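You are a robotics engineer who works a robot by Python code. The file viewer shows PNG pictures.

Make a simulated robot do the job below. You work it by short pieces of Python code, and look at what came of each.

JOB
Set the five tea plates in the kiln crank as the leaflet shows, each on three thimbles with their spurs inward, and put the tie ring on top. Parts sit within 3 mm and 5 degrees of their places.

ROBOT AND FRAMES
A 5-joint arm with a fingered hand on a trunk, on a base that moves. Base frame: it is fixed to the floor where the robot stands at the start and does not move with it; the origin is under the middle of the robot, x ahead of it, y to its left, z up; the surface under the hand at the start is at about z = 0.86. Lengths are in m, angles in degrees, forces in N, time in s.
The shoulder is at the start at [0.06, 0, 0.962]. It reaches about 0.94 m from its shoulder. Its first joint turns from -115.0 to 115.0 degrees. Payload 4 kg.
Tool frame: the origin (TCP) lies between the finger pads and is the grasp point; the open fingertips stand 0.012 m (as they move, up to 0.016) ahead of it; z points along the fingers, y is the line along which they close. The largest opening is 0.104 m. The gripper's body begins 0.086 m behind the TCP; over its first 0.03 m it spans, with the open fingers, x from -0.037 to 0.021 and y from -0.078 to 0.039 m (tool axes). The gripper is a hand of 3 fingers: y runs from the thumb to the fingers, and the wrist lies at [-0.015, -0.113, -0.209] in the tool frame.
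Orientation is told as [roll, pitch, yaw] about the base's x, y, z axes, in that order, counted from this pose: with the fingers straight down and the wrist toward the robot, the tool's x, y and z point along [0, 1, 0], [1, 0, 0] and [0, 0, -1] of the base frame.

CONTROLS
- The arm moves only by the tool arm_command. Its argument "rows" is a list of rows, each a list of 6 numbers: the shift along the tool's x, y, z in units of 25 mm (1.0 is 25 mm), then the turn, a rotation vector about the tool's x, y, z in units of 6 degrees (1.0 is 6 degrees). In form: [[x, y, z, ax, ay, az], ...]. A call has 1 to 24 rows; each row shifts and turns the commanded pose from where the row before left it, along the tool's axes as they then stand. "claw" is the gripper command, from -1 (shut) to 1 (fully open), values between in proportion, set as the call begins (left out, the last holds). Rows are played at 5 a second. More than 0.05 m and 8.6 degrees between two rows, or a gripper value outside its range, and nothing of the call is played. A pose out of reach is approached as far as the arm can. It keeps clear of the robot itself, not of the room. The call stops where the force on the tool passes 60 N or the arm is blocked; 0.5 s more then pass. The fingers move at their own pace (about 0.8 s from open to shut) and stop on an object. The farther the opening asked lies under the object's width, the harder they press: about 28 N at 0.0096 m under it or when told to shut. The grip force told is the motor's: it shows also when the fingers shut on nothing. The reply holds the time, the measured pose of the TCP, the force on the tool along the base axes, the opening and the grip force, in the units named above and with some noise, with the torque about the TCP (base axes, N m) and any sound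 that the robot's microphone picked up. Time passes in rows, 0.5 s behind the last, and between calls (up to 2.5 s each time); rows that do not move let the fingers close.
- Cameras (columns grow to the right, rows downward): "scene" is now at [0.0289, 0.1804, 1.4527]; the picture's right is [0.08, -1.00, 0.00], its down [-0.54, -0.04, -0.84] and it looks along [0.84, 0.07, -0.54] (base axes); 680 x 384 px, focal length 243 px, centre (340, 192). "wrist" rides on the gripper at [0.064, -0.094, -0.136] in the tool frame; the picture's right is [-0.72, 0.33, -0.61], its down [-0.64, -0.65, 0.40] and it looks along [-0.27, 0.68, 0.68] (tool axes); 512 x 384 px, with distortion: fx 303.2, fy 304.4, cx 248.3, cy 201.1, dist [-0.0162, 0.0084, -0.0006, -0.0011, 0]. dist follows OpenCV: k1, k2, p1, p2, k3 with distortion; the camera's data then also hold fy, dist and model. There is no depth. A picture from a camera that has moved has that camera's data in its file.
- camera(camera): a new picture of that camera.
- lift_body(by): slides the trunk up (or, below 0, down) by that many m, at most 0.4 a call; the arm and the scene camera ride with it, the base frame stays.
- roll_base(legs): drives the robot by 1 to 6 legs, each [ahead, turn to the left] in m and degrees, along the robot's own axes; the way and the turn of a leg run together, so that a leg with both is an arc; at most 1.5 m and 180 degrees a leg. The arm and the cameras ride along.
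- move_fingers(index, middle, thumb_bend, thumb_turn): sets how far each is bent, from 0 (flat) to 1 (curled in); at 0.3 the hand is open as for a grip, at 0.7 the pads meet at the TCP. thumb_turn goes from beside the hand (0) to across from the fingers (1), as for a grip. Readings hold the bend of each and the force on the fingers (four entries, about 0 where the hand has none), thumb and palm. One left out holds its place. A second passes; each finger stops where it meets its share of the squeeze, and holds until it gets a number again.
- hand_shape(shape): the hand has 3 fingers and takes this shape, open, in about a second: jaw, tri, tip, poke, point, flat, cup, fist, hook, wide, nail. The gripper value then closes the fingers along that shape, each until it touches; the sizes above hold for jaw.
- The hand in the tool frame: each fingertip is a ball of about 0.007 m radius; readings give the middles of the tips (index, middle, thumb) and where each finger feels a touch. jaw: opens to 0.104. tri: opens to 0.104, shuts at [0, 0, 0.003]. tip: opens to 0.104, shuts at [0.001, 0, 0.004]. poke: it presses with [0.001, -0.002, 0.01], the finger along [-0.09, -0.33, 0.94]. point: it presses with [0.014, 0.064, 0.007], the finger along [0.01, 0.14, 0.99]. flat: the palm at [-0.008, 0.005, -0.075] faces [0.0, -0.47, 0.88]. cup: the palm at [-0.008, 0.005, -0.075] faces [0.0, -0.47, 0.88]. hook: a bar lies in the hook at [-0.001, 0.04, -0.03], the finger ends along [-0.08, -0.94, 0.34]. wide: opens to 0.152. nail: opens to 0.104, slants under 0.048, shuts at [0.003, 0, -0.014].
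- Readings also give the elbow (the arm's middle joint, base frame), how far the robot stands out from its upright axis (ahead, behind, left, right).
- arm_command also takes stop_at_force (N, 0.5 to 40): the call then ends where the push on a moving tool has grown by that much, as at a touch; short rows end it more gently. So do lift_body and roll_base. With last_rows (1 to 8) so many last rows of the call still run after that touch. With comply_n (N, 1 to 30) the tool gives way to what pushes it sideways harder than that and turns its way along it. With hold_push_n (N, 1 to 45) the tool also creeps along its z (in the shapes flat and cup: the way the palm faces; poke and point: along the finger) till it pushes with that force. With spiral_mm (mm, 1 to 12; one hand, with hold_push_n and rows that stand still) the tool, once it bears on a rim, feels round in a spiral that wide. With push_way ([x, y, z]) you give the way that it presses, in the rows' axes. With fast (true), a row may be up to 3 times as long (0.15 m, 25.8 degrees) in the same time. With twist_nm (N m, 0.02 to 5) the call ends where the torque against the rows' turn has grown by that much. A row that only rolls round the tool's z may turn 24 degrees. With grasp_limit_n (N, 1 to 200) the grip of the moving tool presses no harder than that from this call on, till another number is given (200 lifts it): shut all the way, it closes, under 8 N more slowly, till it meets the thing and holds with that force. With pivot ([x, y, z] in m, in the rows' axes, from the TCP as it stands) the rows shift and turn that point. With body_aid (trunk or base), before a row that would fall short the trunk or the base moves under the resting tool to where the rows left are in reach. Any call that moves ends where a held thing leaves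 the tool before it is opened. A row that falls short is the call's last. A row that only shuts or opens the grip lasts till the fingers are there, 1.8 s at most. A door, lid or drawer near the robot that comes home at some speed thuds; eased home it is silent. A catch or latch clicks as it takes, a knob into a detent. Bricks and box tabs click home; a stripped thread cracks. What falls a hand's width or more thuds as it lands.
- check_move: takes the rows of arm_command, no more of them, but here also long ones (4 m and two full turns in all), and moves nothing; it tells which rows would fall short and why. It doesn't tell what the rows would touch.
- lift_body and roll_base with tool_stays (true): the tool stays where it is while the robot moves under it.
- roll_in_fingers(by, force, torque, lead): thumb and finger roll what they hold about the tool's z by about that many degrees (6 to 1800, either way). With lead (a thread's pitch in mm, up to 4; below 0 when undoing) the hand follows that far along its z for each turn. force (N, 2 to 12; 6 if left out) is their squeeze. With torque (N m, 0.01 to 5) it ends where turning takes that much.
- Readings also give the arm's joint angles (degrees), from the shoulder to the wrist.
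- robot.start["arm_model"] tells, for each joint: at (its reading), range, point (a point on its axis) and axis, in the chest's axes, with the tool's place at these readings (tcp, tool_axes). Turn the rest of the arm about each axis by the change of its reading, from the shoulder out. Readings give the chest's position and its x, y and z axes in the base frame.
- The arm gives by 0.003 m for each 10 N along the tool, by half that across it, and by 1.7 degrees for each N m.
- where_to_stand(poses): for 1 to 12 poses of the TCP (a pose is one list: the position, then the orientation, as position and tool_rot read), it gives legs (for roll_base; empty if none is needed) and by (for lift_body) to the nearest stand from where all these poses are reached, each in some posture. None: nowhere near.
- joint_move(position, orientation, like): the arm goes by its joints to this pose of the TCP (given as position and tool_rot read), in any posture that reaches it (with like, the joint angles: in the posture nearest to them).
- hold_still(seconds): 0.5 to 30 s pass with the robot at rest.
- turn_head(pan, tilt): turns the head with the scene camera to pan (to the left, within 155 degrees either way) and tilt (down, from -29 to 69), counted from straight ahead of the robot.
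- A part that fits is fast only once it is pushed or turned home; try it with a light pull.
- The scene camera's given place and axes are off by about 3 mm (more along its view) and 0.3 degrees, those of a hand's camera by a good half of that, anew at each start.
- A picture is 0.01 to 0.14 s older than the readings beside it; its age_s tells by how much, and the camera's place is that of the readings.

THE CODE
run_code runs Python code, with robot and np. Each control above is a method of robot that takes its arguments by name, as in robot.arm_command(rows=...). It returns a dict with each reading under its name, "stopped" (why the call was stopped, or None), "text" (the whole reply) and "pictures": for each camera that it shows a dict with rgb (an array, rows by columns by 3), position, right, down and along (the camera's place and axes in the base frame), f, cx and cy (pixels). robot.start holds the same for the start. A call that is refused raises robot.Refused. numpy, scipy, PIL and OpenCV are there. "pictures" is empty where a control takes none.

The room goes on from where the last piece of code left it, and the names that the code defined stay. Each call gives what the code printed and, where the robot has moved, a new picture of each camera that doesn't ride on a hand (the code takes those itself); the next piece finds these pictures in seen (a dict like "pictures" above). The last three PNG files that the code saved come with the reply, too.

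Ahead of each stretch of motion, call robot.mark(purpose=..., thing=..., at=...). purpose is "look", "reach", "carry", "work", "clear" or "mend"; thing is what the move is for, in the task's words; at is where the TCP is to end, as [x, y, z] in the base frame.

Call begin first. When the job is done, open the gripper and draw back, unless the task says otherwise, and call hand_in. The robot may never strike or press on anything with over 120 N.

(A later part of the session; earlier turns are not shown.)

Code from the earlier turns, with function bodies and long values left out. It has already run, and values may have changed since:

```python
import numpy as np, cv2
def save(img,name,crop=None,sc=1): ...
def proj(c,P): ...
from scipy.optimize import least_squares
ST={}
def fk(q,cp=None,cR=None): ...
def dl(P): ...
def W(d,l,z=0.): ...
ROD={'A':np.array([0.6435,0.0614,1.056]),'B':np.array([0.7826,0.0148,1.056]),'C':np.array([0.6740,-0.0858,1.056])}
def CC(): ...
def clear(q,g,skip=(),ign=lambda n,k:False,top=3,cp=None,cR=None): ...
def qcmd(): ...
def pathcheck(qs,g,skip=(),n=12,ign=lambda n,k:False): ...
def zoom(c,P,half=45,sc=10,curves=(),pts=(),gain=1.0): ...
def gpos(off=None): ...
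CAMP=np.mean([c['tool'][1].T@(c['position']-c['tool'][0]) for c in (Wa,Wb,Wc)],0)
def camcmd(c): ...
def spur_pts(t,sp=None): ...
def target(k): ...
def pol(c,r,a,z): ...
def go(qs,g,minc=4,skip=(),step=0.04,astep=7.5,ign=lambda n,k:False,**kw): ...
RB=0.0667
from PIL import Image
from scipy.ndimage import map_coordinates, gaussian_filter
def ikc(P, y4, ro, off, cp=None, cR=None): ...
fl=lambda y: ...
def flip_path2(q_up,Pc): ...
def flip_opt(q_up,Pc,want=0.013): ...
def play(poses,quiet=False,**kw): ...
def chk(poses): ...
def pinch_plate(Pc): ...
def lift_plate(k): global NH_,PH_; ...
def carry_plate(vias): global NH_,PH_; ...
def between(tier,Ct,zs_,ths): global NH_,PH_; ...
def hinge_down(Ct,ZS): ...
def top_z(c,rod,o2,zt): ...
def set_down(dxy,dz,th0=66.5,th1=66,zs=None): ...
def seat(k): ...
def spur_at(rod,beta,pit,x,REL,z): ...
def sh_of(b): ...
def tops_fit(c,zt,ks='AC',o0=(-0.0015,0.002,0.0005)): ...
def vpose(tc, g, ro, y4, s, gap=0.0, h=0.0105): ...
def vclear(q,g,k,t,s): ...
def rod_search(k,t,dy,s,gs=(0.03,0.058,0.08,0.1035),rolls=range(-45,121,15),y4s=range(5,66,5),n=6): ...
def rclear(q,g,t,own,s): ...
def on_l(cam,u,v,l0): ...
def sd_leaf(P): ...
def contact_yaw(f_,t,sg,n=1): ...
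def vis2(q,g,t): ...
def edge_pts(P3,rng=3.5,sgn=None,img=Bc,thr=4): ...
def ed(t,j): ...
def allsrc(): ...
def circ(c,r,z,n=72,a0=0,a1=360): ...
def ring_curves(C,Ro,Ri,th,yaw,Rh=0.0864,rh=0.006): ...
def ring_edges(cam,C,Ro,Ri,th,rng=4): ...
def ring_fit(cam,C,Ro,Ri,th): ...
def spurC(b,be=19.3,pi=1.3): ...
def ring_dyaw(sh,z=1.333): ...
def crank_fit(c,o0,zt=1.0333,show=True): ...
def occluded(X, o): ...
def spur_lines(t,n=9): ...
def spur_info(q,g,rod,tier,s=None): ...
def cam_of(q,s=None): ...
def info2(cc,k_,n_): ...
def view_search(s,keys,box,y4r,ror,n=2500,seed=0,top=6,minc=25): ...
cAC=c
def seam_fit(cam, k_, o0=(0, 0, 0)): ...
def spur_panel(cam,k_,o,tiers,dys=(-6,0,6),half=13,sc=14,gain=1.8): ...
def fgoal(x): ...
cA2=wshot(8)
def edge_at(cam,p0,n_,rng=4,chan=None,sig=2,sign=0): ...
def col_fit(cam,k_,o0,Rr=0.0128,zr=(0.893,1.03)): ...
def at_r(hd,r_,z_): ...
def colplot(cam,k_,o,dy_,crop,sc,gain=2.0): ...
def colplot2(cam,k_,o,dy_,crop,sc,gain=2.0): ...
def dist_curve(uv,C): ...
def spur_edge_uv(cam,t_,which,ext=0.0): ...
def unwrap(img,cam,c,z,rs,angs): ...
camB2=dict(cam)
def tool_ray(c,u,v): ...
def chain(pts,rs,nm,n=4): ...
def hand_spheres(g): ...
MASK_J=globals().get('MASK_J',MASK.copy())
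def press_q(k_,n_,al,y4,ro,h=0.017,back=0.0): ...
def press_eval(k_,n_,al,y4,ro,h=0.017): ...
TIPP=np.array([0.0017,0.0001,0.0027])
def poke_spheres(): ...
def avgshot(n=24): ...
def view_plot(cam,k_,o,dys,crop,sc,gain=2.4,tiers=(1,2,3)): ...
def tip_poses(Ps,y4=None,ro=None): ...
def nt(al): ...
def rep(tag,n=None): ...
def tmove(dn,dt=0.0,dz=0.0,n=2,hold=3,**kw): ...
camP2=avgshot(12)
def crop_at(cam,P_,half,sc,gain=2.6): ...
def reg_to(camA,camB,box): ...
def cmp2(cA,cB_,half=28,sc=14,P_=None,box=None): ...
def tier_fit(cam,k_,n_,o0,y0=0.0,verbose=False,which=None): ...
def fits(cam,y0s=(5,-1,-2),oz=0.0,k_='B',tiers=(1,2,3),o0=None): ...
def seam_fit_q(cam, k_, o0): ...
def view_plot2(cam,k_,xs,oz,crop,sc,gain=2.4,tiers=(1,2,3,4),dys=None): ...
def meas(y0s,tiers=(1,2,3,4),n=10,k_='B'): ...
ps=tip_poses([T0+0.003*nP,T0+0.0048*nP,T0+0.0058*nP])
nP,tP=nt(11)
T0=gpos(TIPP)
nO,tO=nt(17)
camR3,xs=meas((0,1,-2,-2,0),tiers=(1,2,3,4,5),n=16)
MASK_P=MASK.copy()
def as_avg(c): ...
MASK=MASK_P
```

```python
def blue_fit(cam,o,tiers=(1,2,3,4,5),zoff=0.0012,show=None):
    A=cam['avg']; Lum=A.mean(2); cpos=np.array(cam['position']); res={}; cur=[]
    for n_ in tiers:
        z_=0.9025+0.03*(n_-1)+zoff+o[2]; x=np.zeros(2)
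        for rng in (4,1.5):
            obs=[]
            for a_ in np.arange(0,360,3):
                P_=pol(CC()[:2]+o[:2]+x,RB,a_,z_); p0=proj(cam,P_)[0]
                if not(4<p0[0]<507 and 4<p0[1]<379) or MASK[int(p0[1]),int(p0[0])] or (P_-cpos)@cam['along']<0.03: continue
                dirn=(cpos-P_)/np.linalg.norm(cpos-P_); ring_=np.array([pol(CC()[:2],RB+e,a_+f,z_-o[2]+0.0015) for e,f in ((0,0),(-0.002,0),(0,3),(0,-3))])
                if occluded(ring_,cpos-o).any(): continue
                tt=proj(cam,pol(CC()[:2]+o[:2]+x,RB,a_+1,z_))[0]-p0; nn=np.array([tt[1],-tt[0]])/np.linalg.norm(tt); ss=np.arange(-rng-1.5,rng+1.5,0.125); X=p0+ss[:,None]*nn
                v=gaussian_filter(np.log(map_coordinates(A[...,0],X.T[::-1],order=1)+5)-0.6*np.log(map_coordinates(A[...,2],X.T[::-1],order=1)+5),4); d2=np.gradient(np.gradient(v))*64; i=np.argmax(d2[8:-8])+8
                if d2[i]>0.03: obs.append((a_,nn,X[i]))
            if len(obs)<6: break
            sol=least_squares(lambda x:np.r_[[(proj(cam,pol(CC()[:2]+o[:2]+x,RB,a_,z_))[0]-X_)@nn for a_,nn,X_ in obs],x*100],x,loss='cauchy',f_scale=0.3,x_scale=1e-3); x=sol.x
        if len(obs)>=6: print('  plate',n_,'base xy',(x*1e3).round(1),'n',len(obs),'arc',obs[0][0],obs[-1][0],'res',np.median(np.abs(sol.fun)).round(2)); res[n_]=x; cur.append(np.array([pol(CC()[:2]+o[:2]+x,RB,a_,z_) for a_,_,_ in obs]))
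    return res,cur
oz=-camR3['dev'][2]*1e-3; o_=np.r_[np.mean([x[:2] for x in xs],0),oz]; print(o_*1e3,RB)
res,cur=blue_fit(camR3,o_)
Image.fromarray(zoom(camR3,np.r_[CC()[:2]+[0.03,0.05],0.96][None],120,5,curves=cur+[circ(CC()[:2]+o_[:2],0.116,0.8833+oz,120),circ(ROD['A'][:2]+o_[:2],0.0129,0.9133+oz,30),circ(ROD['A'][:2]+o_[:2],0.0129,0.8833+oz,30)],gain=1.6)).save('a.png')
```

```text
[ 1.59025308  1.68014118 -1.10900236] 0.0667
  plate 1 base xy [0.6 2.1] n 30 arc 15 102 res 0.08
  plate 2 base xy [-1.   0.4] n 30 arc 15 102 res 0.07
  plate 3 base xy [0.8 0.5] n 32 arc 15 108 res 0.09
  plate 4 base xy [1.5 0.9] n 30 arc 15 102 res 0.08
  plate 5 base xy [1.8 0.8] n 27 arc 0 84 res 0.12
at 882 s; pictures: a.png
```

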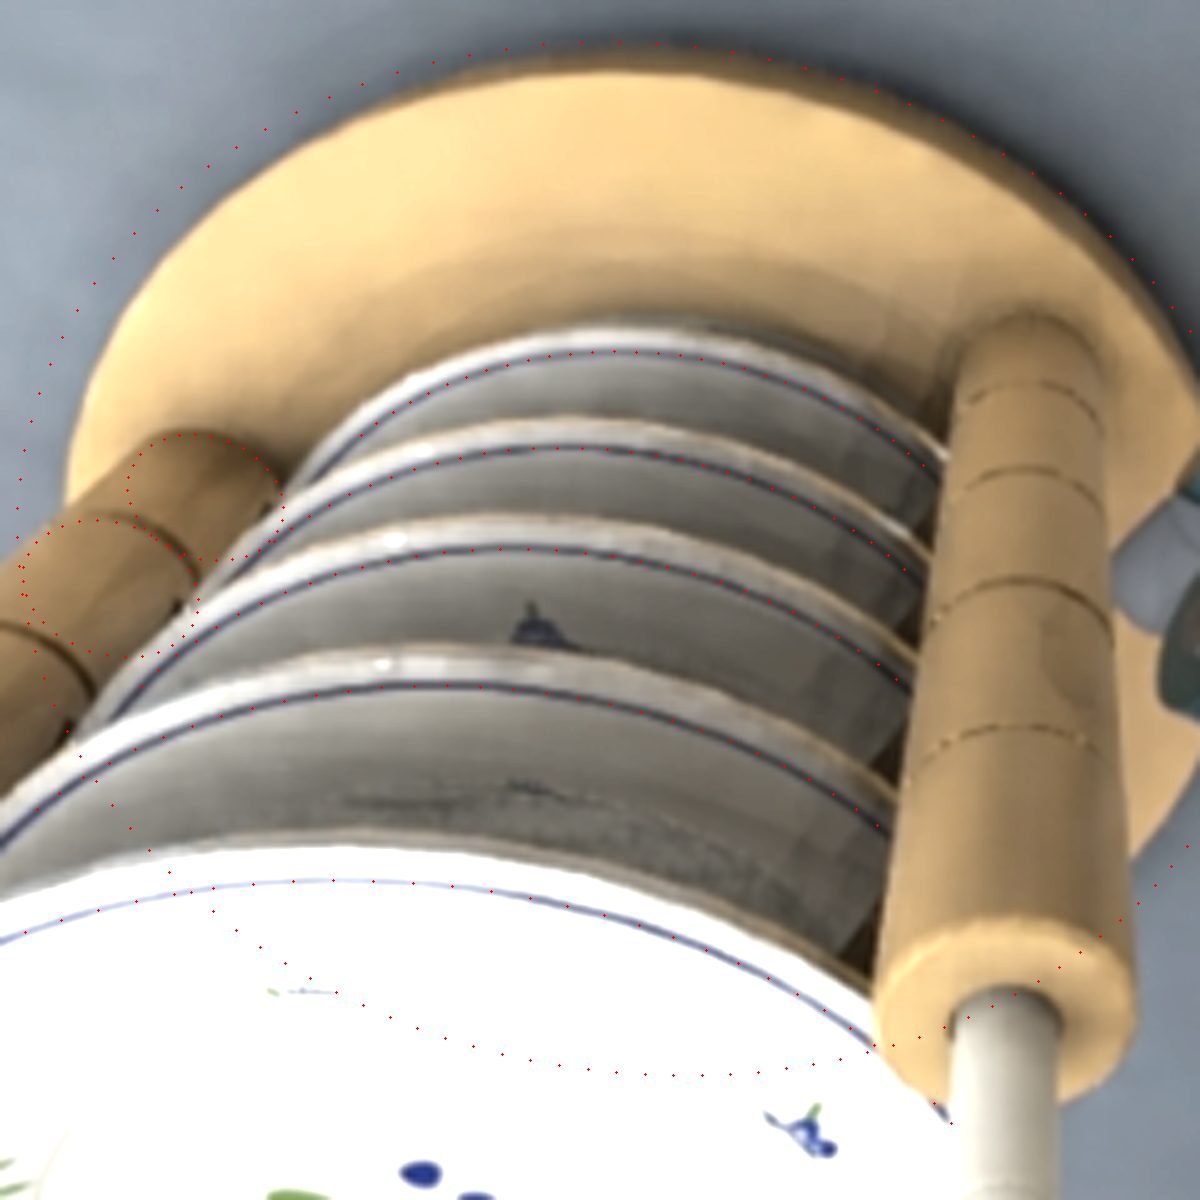

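```python
def fit_info(cc,k_,n_):
    # what tier_fit can use: lower near edge of the spur, seam of this thimble, both in the picture
    cpos=np.array(cc['position']); t_=np.r_[ROD[k_][:2],0.8833+0.03*(n_-1),target(k_)]; v_=cpos-t_[:3]; az=np.degrees(np.arctan2(v_[1],v_[0])); sg=1 if np.sin(np.radians(az-target(k_)))>0 else -1; a,b=(0,3) if sg>0 else (1,4)
    V=spur_pts(t_); V2=spur_pts(t_+[0,0,0,3]); s_=np.linspace(0,0.9,10)[:,None]; X=V[a]*(1-s_)+V[b]*s_; X2=V2[a]*(1-s_)+V2[b]*s_; S_m=circ(t_,0.0129,t_[2],7,az-70,az+70); XX=np.r_[X,S_m]
    v=XX-cpos; al=v@np.array(cc['along'])
    if al.min()<0.04 or (al/np.linalg.norm(v,axis=1)).min()<0.6: return 0.
    uv=proj(cc,XX); ok=(uv[:,0]>14)&(uv[:,0]<497)&(uv[:,1]>14)&(uv[:,1]<369); ij=np.clip(uv.astype(int),0,[511,383]); ok&=~MASK[ij[:,1],ij[:,0]]
    if not ok[10:].all() or not ok[:10].any(): return 0.
    ok=ok[:10]&~occluded(X,cpos); tt=uv[9]-uv[0]; Ln=np.linalg.norm(tt); nn=np.array([tt[1],-tt[0]])/Ln; du=(proj(cc,X2)-uv[:10])@nn
    if ok.sum()<3 or Ln/9*ok.sum()<7: return 0.
    return float(np.abs(du[ok]).mean()/3)   # px per degree
print([round(fit_info(camP2,'B',n_),2) for n_ in range(1,6)],[round(fit_info(camR3,'B',n_),2) for n_ in range(1,6)],[round(fit_info(as_avg(cA2),'A',n_),2) for n_ in range(1,6)],[round(fit_info(as_avg(cAC),'C',n_),2) for n_ in range(1,6)])
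def vsearch(keys,box,y4r,ror,n=6000,seed=0,top=6,minc=25,pen=lambda q:0):
    rs=np.random.RandomState(seed); out=[]; lo=np.array([b_[0] for b_ in box]+[y4r[0],ror[0]]); hi=np.array([b_[1] for b_ in box]+[y4r[1],ror[1]])
    for i in range(n):
        x_=lo+(hi-lo)*rs.rand(5) if (i<n*0.7 or len(out)<3) else np.clip(out[rs.randint(min(6,len(out)))][1]+(hi-lo)*0.05*rs.randn(5),lo,hi)
        q=ikc(W(*x_[:3]),x_[3],x_[4],np.zeros(3))
        if q is None or q[2]>144 or q[2]<15: continue
        cc=cam_of(q); v=[]
        for kk in keys:
            v.append(fit_info(cc,*kk))
            if v[-1]==0 and len(v)<2: break
        if len(v)<len(keys) or v[0]==0: continue
        sc_=min(v)+0.5*np.mean(v)-pen(q)
        if len(out)>8 and sc_<out[8][0]: continue
        cl=clear(q,'poke')[0]
        if cl[0]<minc: continue
        out.append((sc_,x_,q,v,cl)); out.sort(key=lambda z:-z[0])
    for e in out[:top]: print(e[1].round(3).tolist(),np.round(e[3],2).tolist(),e[4],'cam',dl(cam_of(e[2])['position']),e[2].round(0))
    return out
print(dl(ROD['A']),dl(ROD['C']))
oC_=vsearch([('C',n_) for n_ in range(1,6)],[(0.5,0.85),(-0.42,-0.15),(0.89,1.08)],(-10,80),(-90,90))
print(); oA_=vsearch([('A',n_) for n_ in range(1,4)],[(0.5,0.85),(-0.12,0.1),(0.89,1.08)],(-20,80),(-90,90))
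```

```text
[0.0, 0.0, 0.51, 0.0, 0.0] [0.26, 0.29, 0.34, 0.38, 0.45] [0.0, 0.35, 0.3, 0.25, 0.18] [0.0, 0.21, 0.22, 0.21, 0.21]
[ 0.641 -0.069  1.056] [ 0.641 -0.219  1.056]
[0.698, -0.278, 0.916, 44.51, 14.373] [0.75, 0.89, 1.03, 1.27, 1.65] (27.9, 'base', 'i0') cam [ 0.59  -0.232  1.049] [-14.  47. 139. -50.  14.]
[0.695, -0.282, 0.921, 51.016, 16.682] [0.79, 0.87, 1.01, 1.17, 1.24] (34.2, 'base', 'i0') cam [ 0.575 -0.237  1.044] [-13.  50. 142. -62.  17.]
[0.694, -0.28, 0.914, 43.283, 12.723] [0.73, 0.88, 1.01, 1.31, 1.4] (26.8, 'base', 'i0') cam [ 0.588 -0.233  1.048] [-14.  47. 139. -49.  13.]
[0.689, -0.285, 0.929, 49.034, 17.466] [0.74, 0.82, 0.91, 1.13, 1.37] (41.2, 'th9', 't1') cam [ 0.575 -0.239  1.056] [-13.  47. 143. -59.  17.]
[0.676, -0.286, 0.92, 45.915, 24.75] [0.72, 0.81, 0.96, 1.16, 1.46] (34.9, 'base', 'i0') cam [ 0.574 -0.241  1.058] [-13.  48. 143. -57.  25.]
[0.686, -0.284, 0.921, 51.704, 21.063] [0.75, 0.82, 0.95, 1.09, 1.21] (34.9, 'base', 'i0') cam [ 0.569 -0.24   1.046] [-13.  51. 143. -66.  21.]

[0.726, -0.02, 0.916, 1.959, -47.633] [0.54, 0.65, 0.82] (26.1, 'base', 'i0') cam [ 0.658 -0.014  1.08 ] [-45.  61.  77.  40. -48.]
[0.733, -0.03, 0.939, 7.077, -35.891] [0.52, 0.61, 0.75] (30.3, 'pl1', 't2') cam [ 0.657 -0.018  1.099] [-43.  55.  83.  34. -36.]
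[0.725, -0.029, 0.926, 3.596, -37.298] [0.52, 0.62, 0.76] (32.0, 'pl4', 't2') cam [ 0.656 -0.013  1.089] [-44.  58.  80.  38. -37.]
[0.729, -0.033, 0.937, 6.627, -31.367] [0.51, 0.61, 0.74] (26.5, 'pl1', 't2') cam [ 0.656 -0.015  1.097] [-43.  55.  84.  34. -31.]
[0.727, -0.027, 0.921, 3.305, -35.06] [0.5, 0.6, 0.8] (28.4, 'base', 'i0') cam [ 0.66  -0.008  1.084] [-44.  59.  79.  39. -35.]
[0.726, -0.026, 0.93, 3.347, -41.695] [0.51, 0.6, 0.74] (35.7, 'pl4', 't2') cam [ 0.656 -0.015  1.093] [-44.  58.  80.  39. -42.]
at 882 s; pictures: none, as the robot has not moved
```

```python
qAv=ikc(W(0.726,-0.026,0.93),3.3,-41.7,np.zeros(3)); v1=ikc(W(0.815,-0.10,0.985),-15,-2,np.zeros(3)); v2=ikc(W(0.785,-0.045,0.955),-5,-25,np.zeros(3))
print(pathcheck([qcmd(),v1,v2,qAv],'poke'))
robot.mark(purpose="look",thing="thimble spurs at the left rod",at=fk(qAv)[0].round(3).tolist())
go([v1,v2,qAv],'poke',minc=10,step=0.03,astep=6)
camA3=avgshot(20); print(camA3['dev']); save(camA3['rgb'],'a.png',sc=2)
oz=-camA3['dev'][2]*1e-3; o_,xs=fits(camA3,(0,0,0,0,0),oz=oz,k_='A',tiers=(1,2,3,4,5))
```

```text
[(11.4, 'th10', 'i0'), (14.5, 'th14', 'i0'), (20.4, 'rodB', 'i0'), (20.4, 'th11', 'i0')]
clear [(11.4, 'th10', 'i0'), (14.5, 'th14', 'i0'), (20.4, 'rodB', 'i0'), (20.4, 'th11', 'i0')]
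t 885.8 p [0.7156, 0.1233, 0.932] rot [-2.5, 34.6, 90.7] F [-0.1, -1.5, 0.1] gap 0.0 grip 0.1 stop None
[0.33784557 2.03211283 0.84894578]
  A1 [-1.2 -0.2] yaw 9.5 [17, 16, 1] 0.15;  A2 [-1.4 -0.1] yaw -0.8 [16, 10, 3] 0.22;  A3 [-1.2 -0.6] yaw -1.0 [12, 16, 4] 0.2;  A4 [-0.8 -0.3] yaw -0.3 [9, 11, 6] 0.15;  A5 [-0.5  0. ] yaw 0.0 [3, 8, 0] 0.08;
at 886 s; pictures: scene, a.png
```

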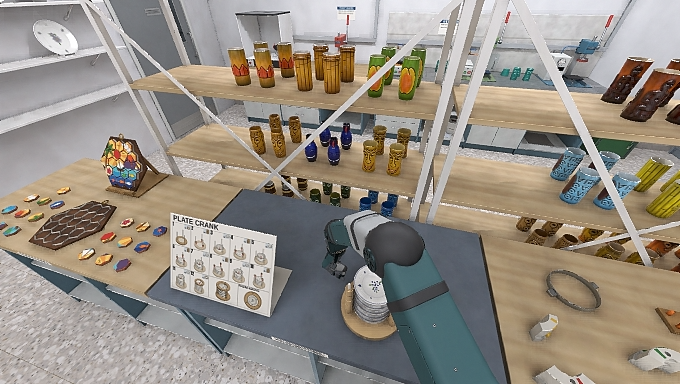

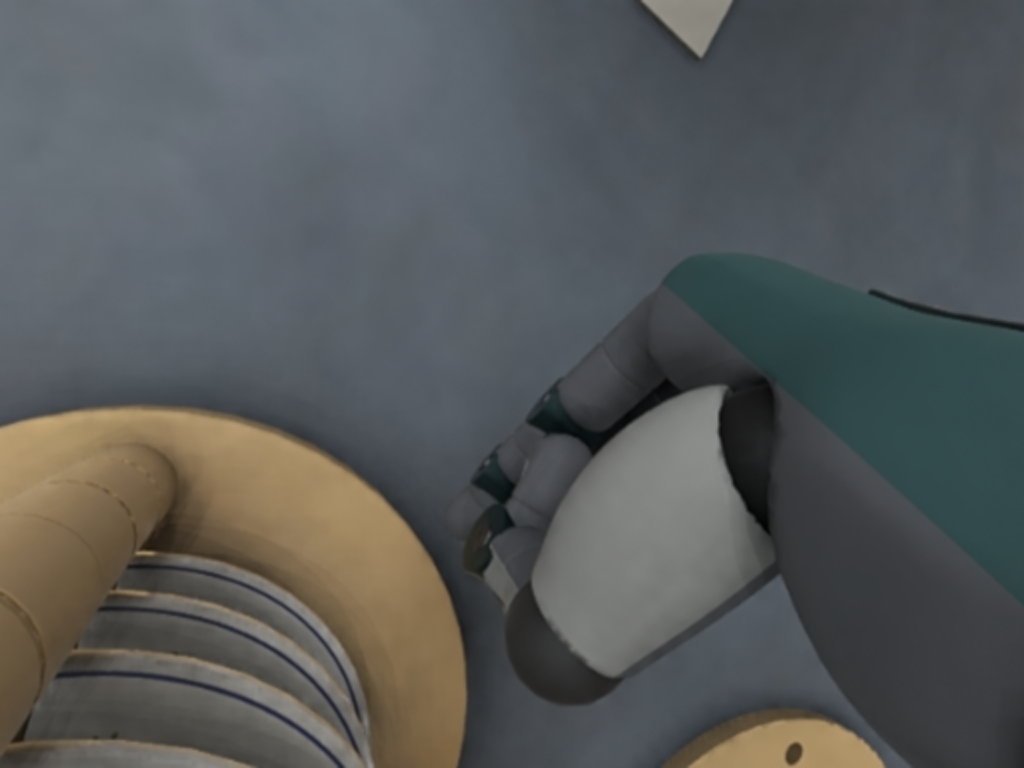

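```python
def sp_only(cam,k_,xs,oz,crop,sc,dys,tiers,gain=2.6):
    x0,y0,x1,y1=crop; im=cv2.resize(cam['avg'][y0:y1,x0:x1],None,fx=sc,fy=sc,interpolation=cv2.INTER_LANCZOS4); im=np.clip((im-15)*gain,0,255).astype(np.uint8); cpos=np.array(cam['position'])
    for n_,x in zip(tiers,xs):
        o=np.r_[x[:2],oz]
        for dy_,col_ in dys:
            t_=np.r_[np.r_[ROD[k_][:2],0.8833+0.03*(n_-1)]+o,target(k_)+dy_]; X=np.concatenate(spur_lines(t_,40)[:3]); X=X[~occluded(X-o,cpos-o)]
            if len(X):
                for u,v in proj(cam,X): cv2.circle(im,(int((u-x0+.5)*sc),int((v-y0+.5)*sc)),1,col_,-1)
    return im
DY=[(-5,(0,128,255)),(0,(0,255,0)),(5,(255,0,0))]
Image.fromarray(np.hstack([sp_only(camA3,'A',xs,oz,(30,245,95,335),13,d_,(1,2,3)) for d_ in ([],DY)])).save('a.png')
res,cur=blue_fit(camA3,np.r_[np.mean([x[:2] for x in xs[:4]],0),oz])
cam_=as_avg(cA2); xsA2=[np.array([-0.0015,-0.0006,0]),np.array([-0.0023,-0.0009,0])]
Image.fromarray(np.hstack([sp_only(cam_,'A',xsA2,0.0005,(0,285,90,375),10,d_,(1,2),2.0) for d_ in ([],DY)])).save('b.png')
```

```text
plate 1 base xy [-0.2  1.2] n 19 arc 72 126 res 0.08
  plate 2 base xy [-1.7 -0.4] n 21 arc 66 126 res 0.05
  plate 3 base xy [ 0.1 -0.3] n 16 arc 81 126 res 0.07
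at 886 s; pictures: a.png, b.png
```

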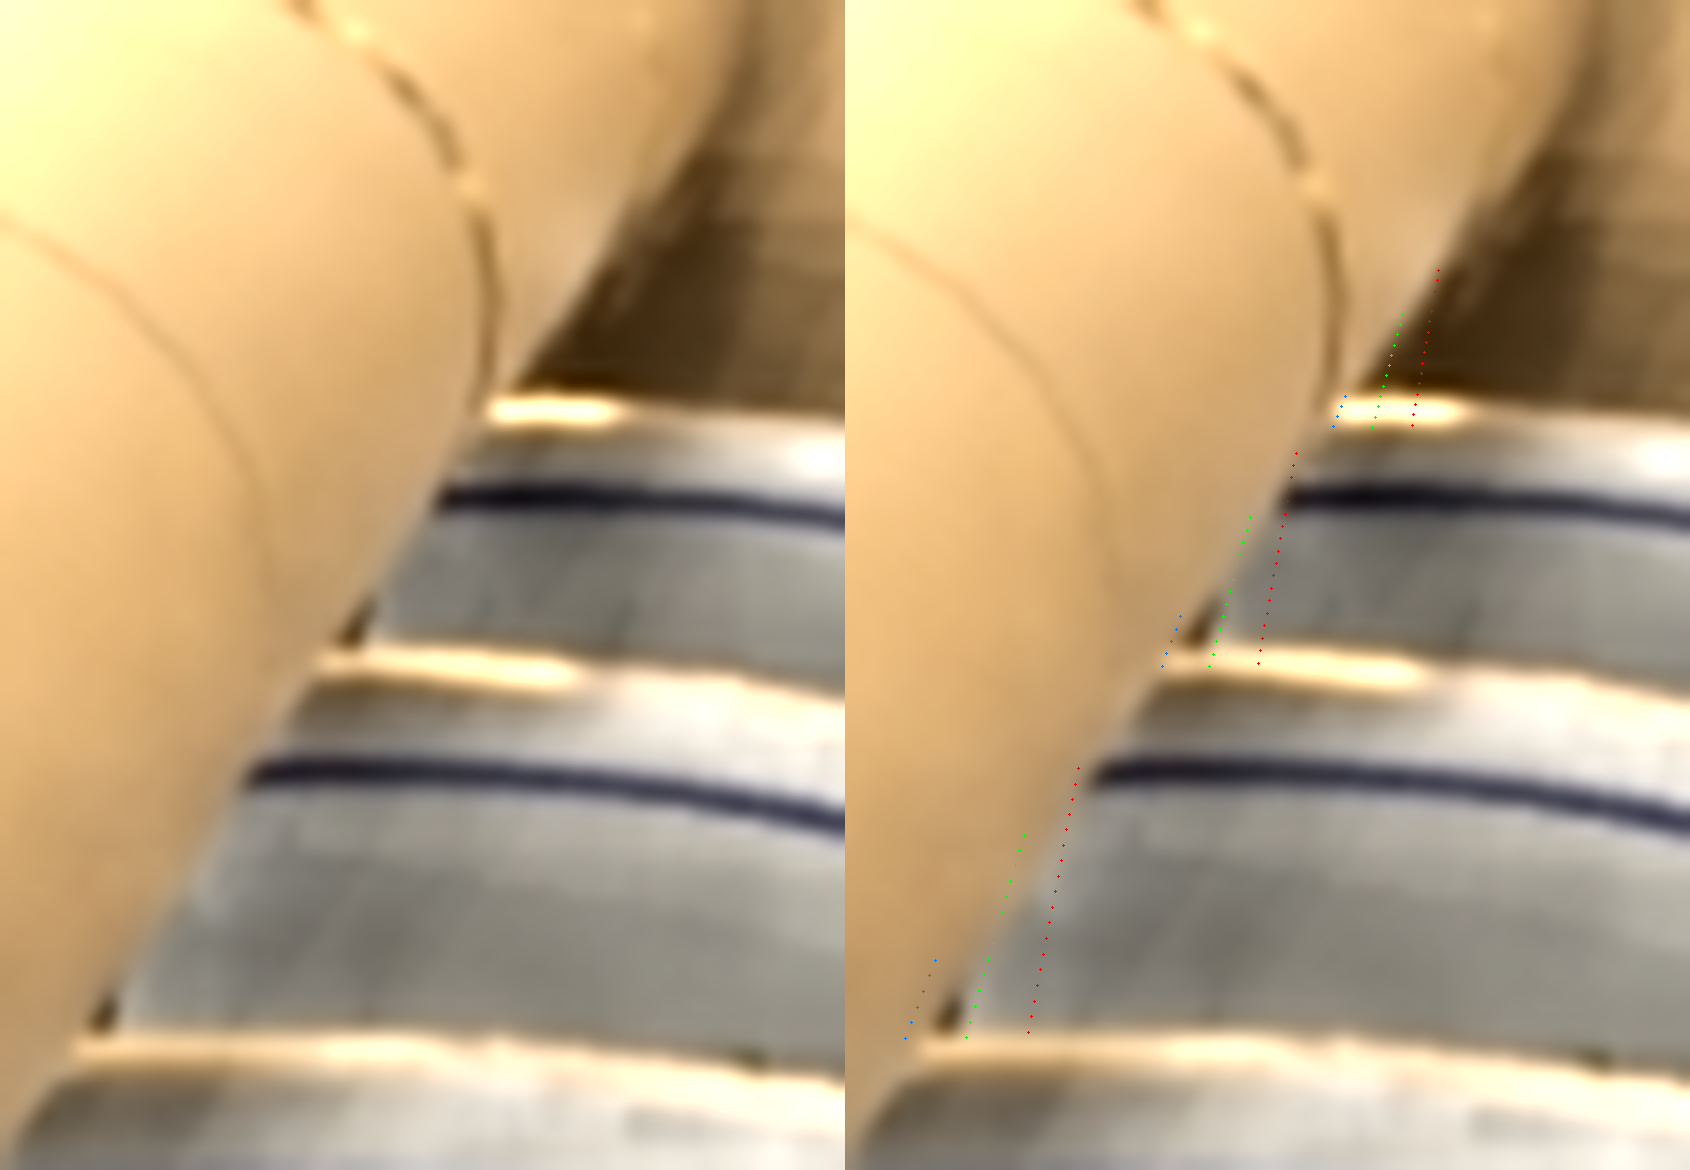

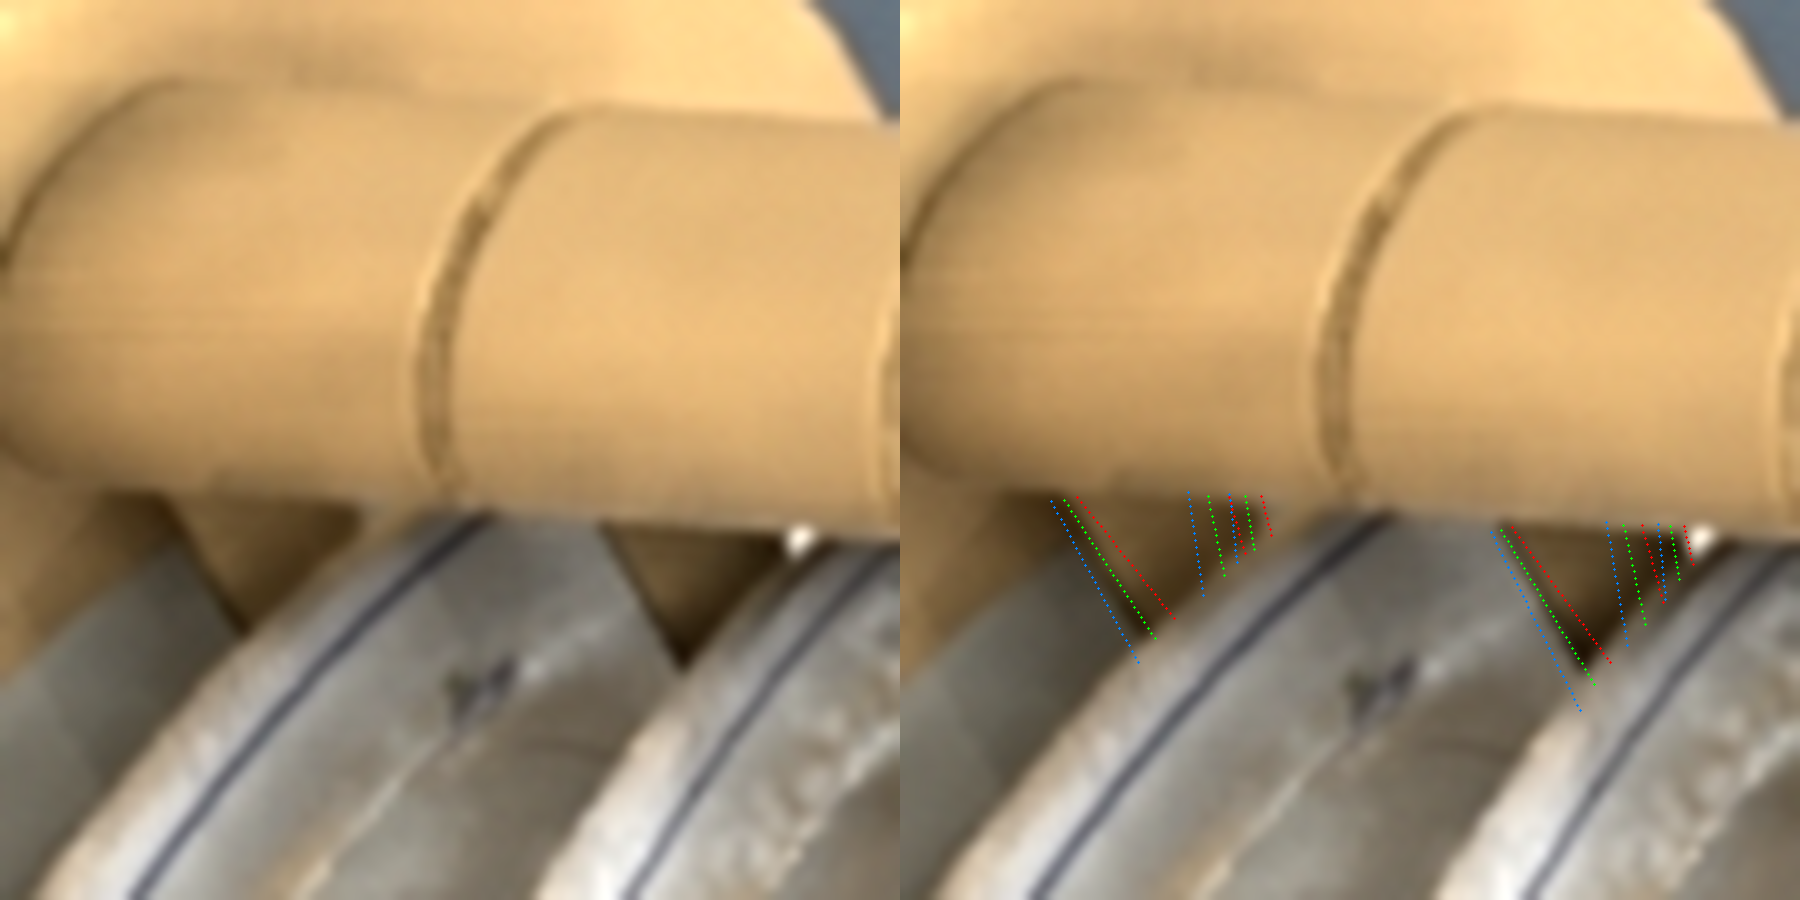

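```python
camA4=avgshot(40); x0,y0,x1,y1=62,255,88,281; sc=30
g_=camA4['avg'][y0:y1,x0:x1]; im=cv2.resize(g_,None,fx=sc,fy=sc,interpolation=cv2.INTER_CUBIC); L1=im.mean(2); lo=np.percentile(L1,2); imA=np.repeat(np.clip((L1-lo)*20,0,255).astype(np.uint8)[...,None],3,2).copy(); imB=imA.copy()
o=np.r_[xs[0][:2],oz]; cpos=np.array(camA4['position'])
for dy_,col_ in DY:
    t_=np.r_[np.r_[ROD['A'][:2],0.8833]+o,target('A')+dy_]; X=np.concatenate(spur_lines(t_,40)[:3]); X=X[~occluded(X-o,cpos-o)]
    for u,v in proj(camA4,X): cv2.circle(imB,(int((u-x0+.5)*sc),int((v-y0+.5)*sc)),2,col_,-1)
Image.fromarray(np.hstack([imA,imB])).save('a.png')
qCv=ikc(W(0.695,-0.282,0.921),51,16.7,np.zeros(3)); cc=cam_of(qCv); v_=cc['position']-ROD['C']; print(np.degrees(np.arctan2(v_[1],v_[0]))-target('C'),np.hypot(*v_[:2]))
for c_,k_ in ((camA3,'A'),(camP2,'B'),(camB2,'B'),(cam_,'A')):
    v_=np.array(c_['position'])-ROD[k_]; print(k_,(np.degrees(np.arctan2(v_[1],v_[0]))-target(k_)+180)%360-180,np.hypot(*v_[:2]).round(3),c_['position'][2].round(3))
```

```text
-224.54971693352087 0.06824101468951733
A 134.23863989192893 0.056 1.093
B -127.92831454292997 0.108 1.053
B 60.03841981130074 0.038 1.098
A -119.11524521315005 0.221 1.042
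at 886 s; pictures: a.png
```

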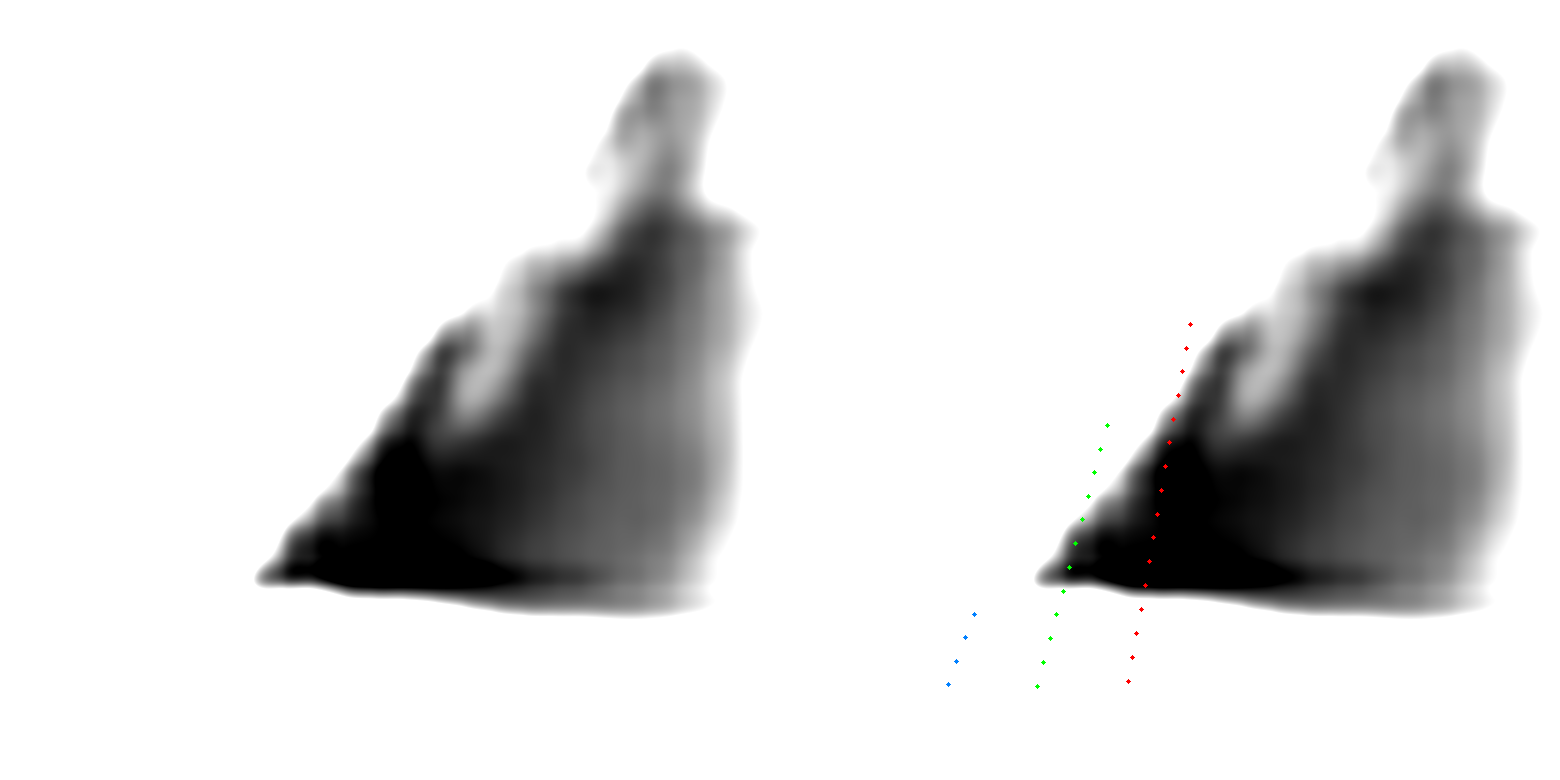

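```python
_fi0=globals().get('_fi0',fit_info)
def fit_info(cc,k_,n_):
    v_=np.array(cc['position'])-ROD[k_]; rel=abs((np.degrees(np.arctan2(v_[1],v_[0]))-target(k_)+180)%360-180)
    return 0. if rel>122 else _fi0(cc,k_,n_)
oC_=vsearch([('C',n_) for n_ in range(1,6)],[(0.5,0.9),(-0.45,-0.15),(0.89,1.08)],(-20,80),(-100,100),n=12000)
print(); oC2_=vsearch([('C',n_) for n_ in range(1,5)],[(0.65,0.9),(-0.45,-0.2),(0.89,1.08)],(-20,45),(-100,100),n=12000,seed=1)
```

```text
[0.716, -0.282, 0.937, 15.545, -11.793] [0.52, 0.62, 0.75, 0.96, 1.34] (30.0, 'rodC', 'cam') cam [ 0.655 -0.227  1.094] [-15.  40. 119.   5. -12.]
[0.718, -0.278, 0.939, 13.943, -17.987] [0.51, 0.6, 0.73, 0.93, 1.28] (31.6, 'rodC', 'cam') cam [ 0.655 -0.226  1.096] [-16.  41. 117.   9. -18.]
[0.698, -0.287, 0.929, 7.774, -14.738] [0.47, 0.56, 0.68, 0.88, 1.31] (28.1, 'rodC', 'cam') cam [ 0.655 -0.229  1.092] [-15.  42. 116.  14. -15.]
[0.699, -0.284, 0.932, 11.009, -8.239] [0.48, 0.57, 0.69, 0.89, 1.16] (29.5, 'rodC', 'cam') cam [ 0.655 -0.225  1.093] [-15.  41. 118.  10.  -8.]
[0.707, -0.283, 0.928, 9.77, -16.535] [0.46, 0.55, 0.68, 0.88, 1.33] (25.1, 'rodC', 'cam') cam [ 0.656 -0.227  1.089] [-16.  43. 115.  12. -17.]
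[0.718, -0.275, 0.935, 14.972, -12.999] [0.46, 0.54, 0.71, 0.92, 1.29] (27.6, 'rodC', 'cam') cam [ 0.657 -0.221  1.092] [-16.  41. 117.   6. -13.]

[0.703, -0.297, 0.93, 11.533, -9.774] [0.51, 0.6, 0.74, 1.03] (29.2, 'rodC', 'cam') cam [ 0.657 -0.238  1.091] [-13.  41. 118.   9. -10.]
[0.699, -0.302, 0.924, 7.073, -17.382] [0.5, 0.59, 0.78, 1.03] (27.2, 'rodC', 'cam') cam [ 0.658 -0.243  1.086] [-13.  43. 115.  15. -17.]
[0.704, -0.288, 0.929, 12.479, -9.229] [0.51, 0.6, 0.74, 0.96] (25.9, 'rodC', 'cam') cam [ 0.655 -0.23   1.09 ] [-14.  41. 119.   8.  -9.]
[0.7, -0.3, 0.93, 10.338, -11.813] [0.5, 0.59, 0.73, 1.01] (29.9, 'rodC', 'cam') cam [ 0.656 -0.241  1.091] [-13.  41. 118.  10. -12.]
[0.689, -0.304, 0.923, 7.547, -7.495] [0.49, 0.59, 0.73, 1.03] (27.1, 'rodC', 'cam') cam [ 0.658 -0.243  1.086] [-12.  42. 118.  12.  -7.]
[0.686, -0.295, 0.926, 12.993, 7.428] [0.49, 0.59, 0.73, 1.01] (27.7, 'rodC', 'cam') cam [ 0.656 -0.235  1.09 ] [-12.  40. 123.   3.   7.]
at 886 s; pictures: none, as the robot has not moved
```

```python
def vis_len(cc,k_,n_):
    cpos=np.array(cc['position']); t_=np.r_[ROD[k_][:2],0.8833+0.03*(n_-1),target(k_)]; v_=cpos-t_[:3]; az=np.degrees(np.arctan2(v_[1],v_[0])); sg=1 if np.sin(np.radians(az-target(k_)))>0 else -1; a,b=(0,3) if sg>0 else (1,4)
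    V=spur_pts(t_); s_=np.linspace(0,1,34)[:,None]; X=V[a]*(1-s_)+V[b]*s_; ok=~occluded(X,cpos); uv=proj(cc,X); return round(ok.mean()*np.linalg.norm(uv[-1]-uv[0]))
for rel in (-60,-75,-90,-105):
    for dist in (0.03,0.045,0.06):
        Pc=pol(ROD['C'],dist,target('C')+rel,1.09); q=ikc(Pc,14,-20,CAMP); cc=cam_of(q)
        print(rel,dist,[round(_fi0(cc,'C',n_),2) for n_ in range(1,6)],[vis_len(cc,'C',n_) for n_ in range(1,6)],clear(q,'poke')[0],dl(fk(q)[0]),proj(cc,np.r_[ROD['C'][:2],1.02]).round(0))
```

```text
-60 0.03 [0.49, 0.59, 0.0, 0.0, 0.0] [9, 10, 13, 19, 28] (30.0, 'rodC', 'cam') [ 0.738 -0.269  0.934] [[-132.  289.]]
-60 0.045 [0.0, 0.0, 0.0, 0.0, 0.0] [8, 10, 12, 16, 25] (38.2, 'rodC', 'cam') [ 0.752 -0.27   0.934] [[-319.  352.]]
-60 0.06 [0.0, 0.0, 0.0, 0.0, 0.0] [5, 6, 8, 11, 24] (48.8, 'rodC', 'cam') [ 0.767 -0.27   0.934] [[-760.  496.]]
-75 0.03 [0.5, 0.59, 0.0, 0.0, 0.0] [10, 12, 16, 21, 35] (29.9, 'rodC', 'cam') [ 0.736 -0.278  0.934] [[-146.  243.]]
-75 0.045 [0.0, 0.0, 0.0, 0.0, 0.0] [10, 12, 16, 24, 39] (38.0, 'rodC', 'cam') [ 0.749 -0.283  0.934] [[-352.  271.]]
-75 0.06 [0.0, 0.0, 0.0, 0.0, 0.0] [11, 13, 17, 25, 56] (48.6, 'rodC', 'cam') [ 0.763 -0.288  0.934] [[-873.  345.]]
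-90 0.03 [0.53, 0.0, 0.0, 0.0, 0.0] [11, 13, 18, 26, 42] (29.9, 'rodC', 'cam') [ 0.732 -0.287  0.934] [[-142.  195.]]
-90 0.045 [0.0, 0.0, 0.0, 0.0, 0.0] [11, 14, 19, 29, 53] (38.0, 'rodC', 'cam') [ 0.744 -0.296  0.934] [[-342.  184.]]
-90 0.06 [0.0, 0.0, 0.0, 0.0, 0.0] [12, 15, 22, 35, 93] (48.6, 'rodC', 'cam') [ 0.755 -0.304  0.934] [[-834.  167.]]
-105 0.03 [0.52, 0.0, 0.0, 0.0, 0.0] [12, 14, 19, 28, 48] (30.1, 'rodC', 'cam') [ 0.726 -0.294  0.934] [[-121.  151.]]
-105 0.045 [0.0, 0.0, 0.0, 0.0, 0.0] [13, 17, 23, 34, 67] (38.2, 'rodC', 'cam') [ 0.735 -0.306  0.934] [[-293.  105.]]
-105 0.06 [0.0, 0.0, 0.0, 0.0, 0.0] [15, 18, 26, 42, 118] (48.7, 'rodC', 'cam') [ 0.744 -0.319  0.934] [[-667.   22.]]
at 886 s; pictures: none, as the robot has not moved
```

```python
out=[]
for y4 in (-25,-15,-5,5,15):
    for ro in (-60,-40,-20,0,20,40,60):
        for rel in (-75,-90,-100,-110,-118):
            for dist in (0.03,0.04,0.055,0.07):
                for zc in (1.065,1.09):
                    q=ikc(pol(ROD['C'],dist,target('C')+rel,zc),y4,ro,CAMP)
                    if q is None: continue
                    cc=cam_of(q); uv=proj(cc,np.array([np.r_[ROD['C'][:2],1.01],np.r_[ROD['C'][:2],0.89]]))
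                    if not((uv>15).all() and (uv<[490,370]).all()): continue
                    v=[_fi0(cc,'C',n_) for n_ in range(1,6)]
                    if min(v)==0: continue
                    cl=clear(q,'poke')[0]
                    if cl[0]<22: continue
                    L_=[vis_len(cc,'C',n_) for n_ in range(1,6)]; out.append((round(v[0]*np.sqrt(L_[0]/10),2),y4,ro,rel,dist,zc,np.round(v,2).tolist(),L_,cl,dl(fk(q)[0]).tolist()))
out.sort(key=lambda z:-z[0])
for o_ in out[:12]: print(o_)
```

```text
(np.float64(0.51), -25, 40, -90, 0.03, 1.09, [0.45, 0.52, 0.63, 0.79, 0.99], [13, 16, 22, 32, 55], (33.0, 'rodC', 'cam'), [0.562, -0.292, 0.96])
(np.float64(0.47), -25, 60, -75, 0.03, 1.09, [0.43, 0.5, 0.64, 0.8, 0.96], [12, 14, 20, 26, 42], (33.7, 'rodC', 'cam'), [0.553, -0.274, 0.965])
(np.float64(0.46), -25, 20, -90, 0.03, 1.09, [0.42, 0.49, 0.59, 0.75, 1.09], [12, 15, 20, 30, 50], (32.9, 'rodC', 'cam'), [0.579, -0.301, 0.952])
(np.float64(0.46), -15, 20, -110, 0.03, 1.09, [0.41, 0.48, 0.59, 0.81, 1.06], [13, 16, 22, 33, 61], (32.0, 'rodC', 'cam'), [0.596, -0.306, 0.938])
(np.float64(0.46), -15, 60, -75, 0.04, 1.065, [0.42, 0.49, 0.64, 0.82, 1.03], [12, 14, 21, 29, 61], (24.6, 'rodC', 'cam'), [0.586, -0.271, 0.921])
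(np.float64(0.45), -25, 20, -90, 0.04, 1.09, [0.41, 0.47, 0.57, 0.71, 1.01], [12, 15, 20, 30, 50], (38.9, 'rodC', 'cam'), [0.587, -0.305, 0.952])
(np.float64(0.45), -25, 60, -75, 0.04, 1.09, [0.41, 0.47, 0.55, 0.72, 0.91], [12, 14, 17, 24, 35], (40.1, 'rodC', 'cam'), [0.563, -0.275, 0.965])
(np.float64(0.45), -15, 40, -90, 0.03, 1.09, [0.41, 0.48, 0.58, 0.73, 1.0], [12, 14, 19, 29, 48], (32.9, 'rodC', 'cam'), [0.586, -0.289, 0.942])
(np.float64(0.44), -5, 0, -110, 0.03, 1.09, [0.4, 0.48, 0.59, 0.81, 1.16], [12, 14, 19, 29, 52], (31.6, 'rodC', 'cam'), [0.647, -0.307, 0.926])
(np.float64(0.43), -15, 0, -110, 0.03, 1.09, [0.39, 0.47, 0.57, 0.79, 0.96], [12, 15, 20, 30, 54], (31.9, 'rodC', 'cam'), [0.619, -0.31, 0.932])
(np.float64(0.43), -5, 0, -118, 0.03, 1.09, [0.43, 0.51, 0.67, 0.87, 1.33], [10, 13, 18, 27, 50], (31.5, 'rodC', 'cam'), [0.643, -0.31, 0.926])
(np.float64(0.43), 5, 60, -110, 0.03, 1.09, [0.39, 0.46, 0.57, 0.78, 0.95], [12, 14, 19, 29, 52], (29.4, 'th9', 't1'), [0.62, -0.274, 0.92])
at 886 s; pictures: none, as the robot has not moved
```

```python
qCv=ikc(pol(ROD['C'],0.031,target('C')-106,1.09),-9,3,CAMP); cc=cam_of(qCv); print(dl(fk(qCv)[0]),[round(_fi0(cc,'C',n_),2) for n_ in range(1,6)],clear(qCv,'poke'))
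way_=[ikc(W(0.73,-0.02,1.01),4,-38,np.zeros(3)),ikc(W(0.715,-0.075,1.09),3,-29,np.zeros(3)),ikc(W(0.69,-0.17,1.112),0,-16,np.zeros(3)),ikc(W(0.66,-0.275,1.085),-4,-4,np.zeros(3)),ikc(W(0.642,-0.31,1.01),-7,1,np.zeros(3)),qCv]
pc=pathcheck([qcmd()]+way_,'poke'); print(pc)
if pc[0][0]>22:
    robot.mark(purpose="look",thing="thimble spurs at the right rod",at=fk(qCv)[0].round(3).tolist())
    go(way_,'poke',minc=22)
    camC3=avgshot(30); print(camC3['dev']); save(camC3['rgb'],'a.png',sc=2)
    oz=-camC3['dev'][2]*1e-3; o_,xs=fits(camC3,(0,0,0,0,0),oz=oz,k_='C',tiers=(1,2,3,4,5))
```

```text
[ 0.634 -0.308  0.928] [0.4, 0.47, 0.57, 0.79, 1.13] [(32.3, 'rodC', 'cam'), (41.9, 'sp12', 't1'), (42.7, 'sp9', 't1')]
[(32.3, 'rodC', 'cam'), (35.4, 'pl4', 't2'), (35.9, 'pl1', 't2'), (37.7, 'base', 'i0')]
clear [(32.3, 'rodC', 'cam'), (35.4, 'pl4', 't2'), (35.9, 'pl1', 't2'), (37.7, 'base', 'i0')]
t 889.6 p [0.6832, -0.1714, 0.928] rot [-0.6, 46.1, 14.2] F [0.9, -0.1, -0.3] gap 0.0 grip 0.1 stop None
[-0.1860649  -0.91612558 -0.4078063 ]
  C1 [0.8 2. ] yaw 0.0 [17, 16, 0] 0.23;  C2 [ 2.2 -0.4] yaw -5.3 [17, 14, 1] 0.23;  C3 [1.5 1. ] yaw 2.1 [17, 14, 8] 0.17;  C4 [2.9 0.7] yaw 4.6 [10, 9, 6] 0.65;  C5 [ 3.1 -0.1] yaw 0.6 [21, 7, 1] 0.5;
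at 890 s; pictures: scene, a.png
```

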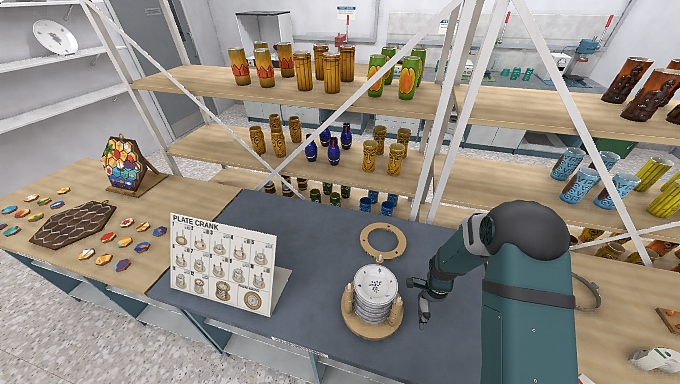

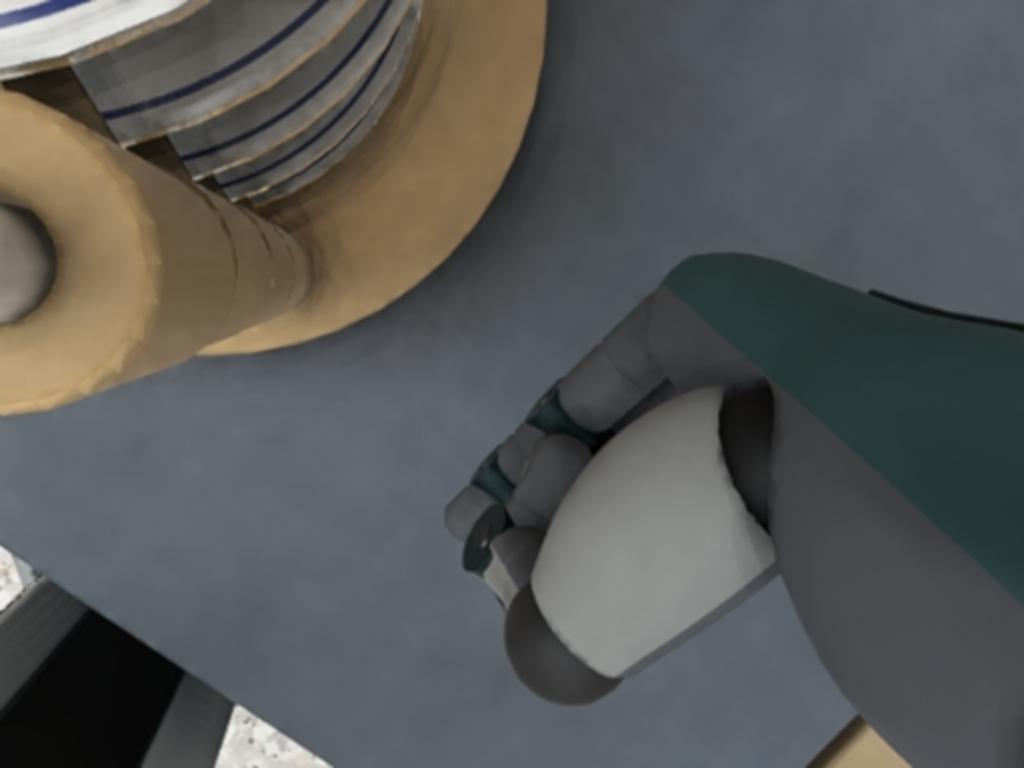

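```python
cam=camC3; A_=cam['avg']; Rm=A_[...,0]-A_[...,2]; Lum=A_.mean(2); cpos=np.array(cam['position']); o=np.array([0.001,0.001,0.0004])
for rng in (10,4,2):
    obs=[]
    for a_ in np.arange(0,360,3):
        P_=pol(ROD['C'],0.0129,a_,1.0333-0.0007); d_=np.array([np.cos(np.radians(a_)),np.sin(np.radians(a_)),0])
        if d_@(P_-cpos)<0.001: continue
        p0=proj(cam,P_+o)[0]; t_=proj(cam,pol(ROD['C'],0.0129,a_+1,P_[2])+o)[0]-p0; nn=np.array([t_[1],-t_[0]])/np.linalg.norm(t_)
        if nn@(proj(cam,P_+o+0.001*d_)[0]-p0)<0: nn=-nn
        e_=edge_at(cam,p0,nn,rng,Rm,sign=-1)
        if e_ is not None and e_[1]>8: obs.append((P_,nn,e_[0]))
    sol=least_squares(lambda o:np.array([(proj(cam,P_+o)[0]-X_)@nn for P_,nn,X_ in obs]+[(o[2]-0.0004)*500]),o,loss='cauchy',f_scale=0.4,x_scale=1e-3); o=sol.x; print(len(obs),(o*1e3).round(2),np.median(np.abs(sol.fun)))
oC5=o.copy()
Image.fromarray(colplot2(cam,'C',oC5,0,(0,10,175,215),7,1.9)).save('a.png')
x0,y0,x1,y1=75,70,165,160; im=cv2.resize(A_[y0:y1,x0:x1],None,fx=15,fy=15,interpolation=cv2.INTER_LANCZOS4); Image.fromarray(np.clip((im-20)*3.0,0,255).astype(np.uint8)).save('b.png')
```

```text
10 [1.2  0.58 0.65] 0.1222630106850659
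11 [1.17 0.59 0.63] 0.10407076738200284
11 [1.18 0.59 0.66] 0.12150755314608609
at 890 s; pictures: a.png, b.png
```

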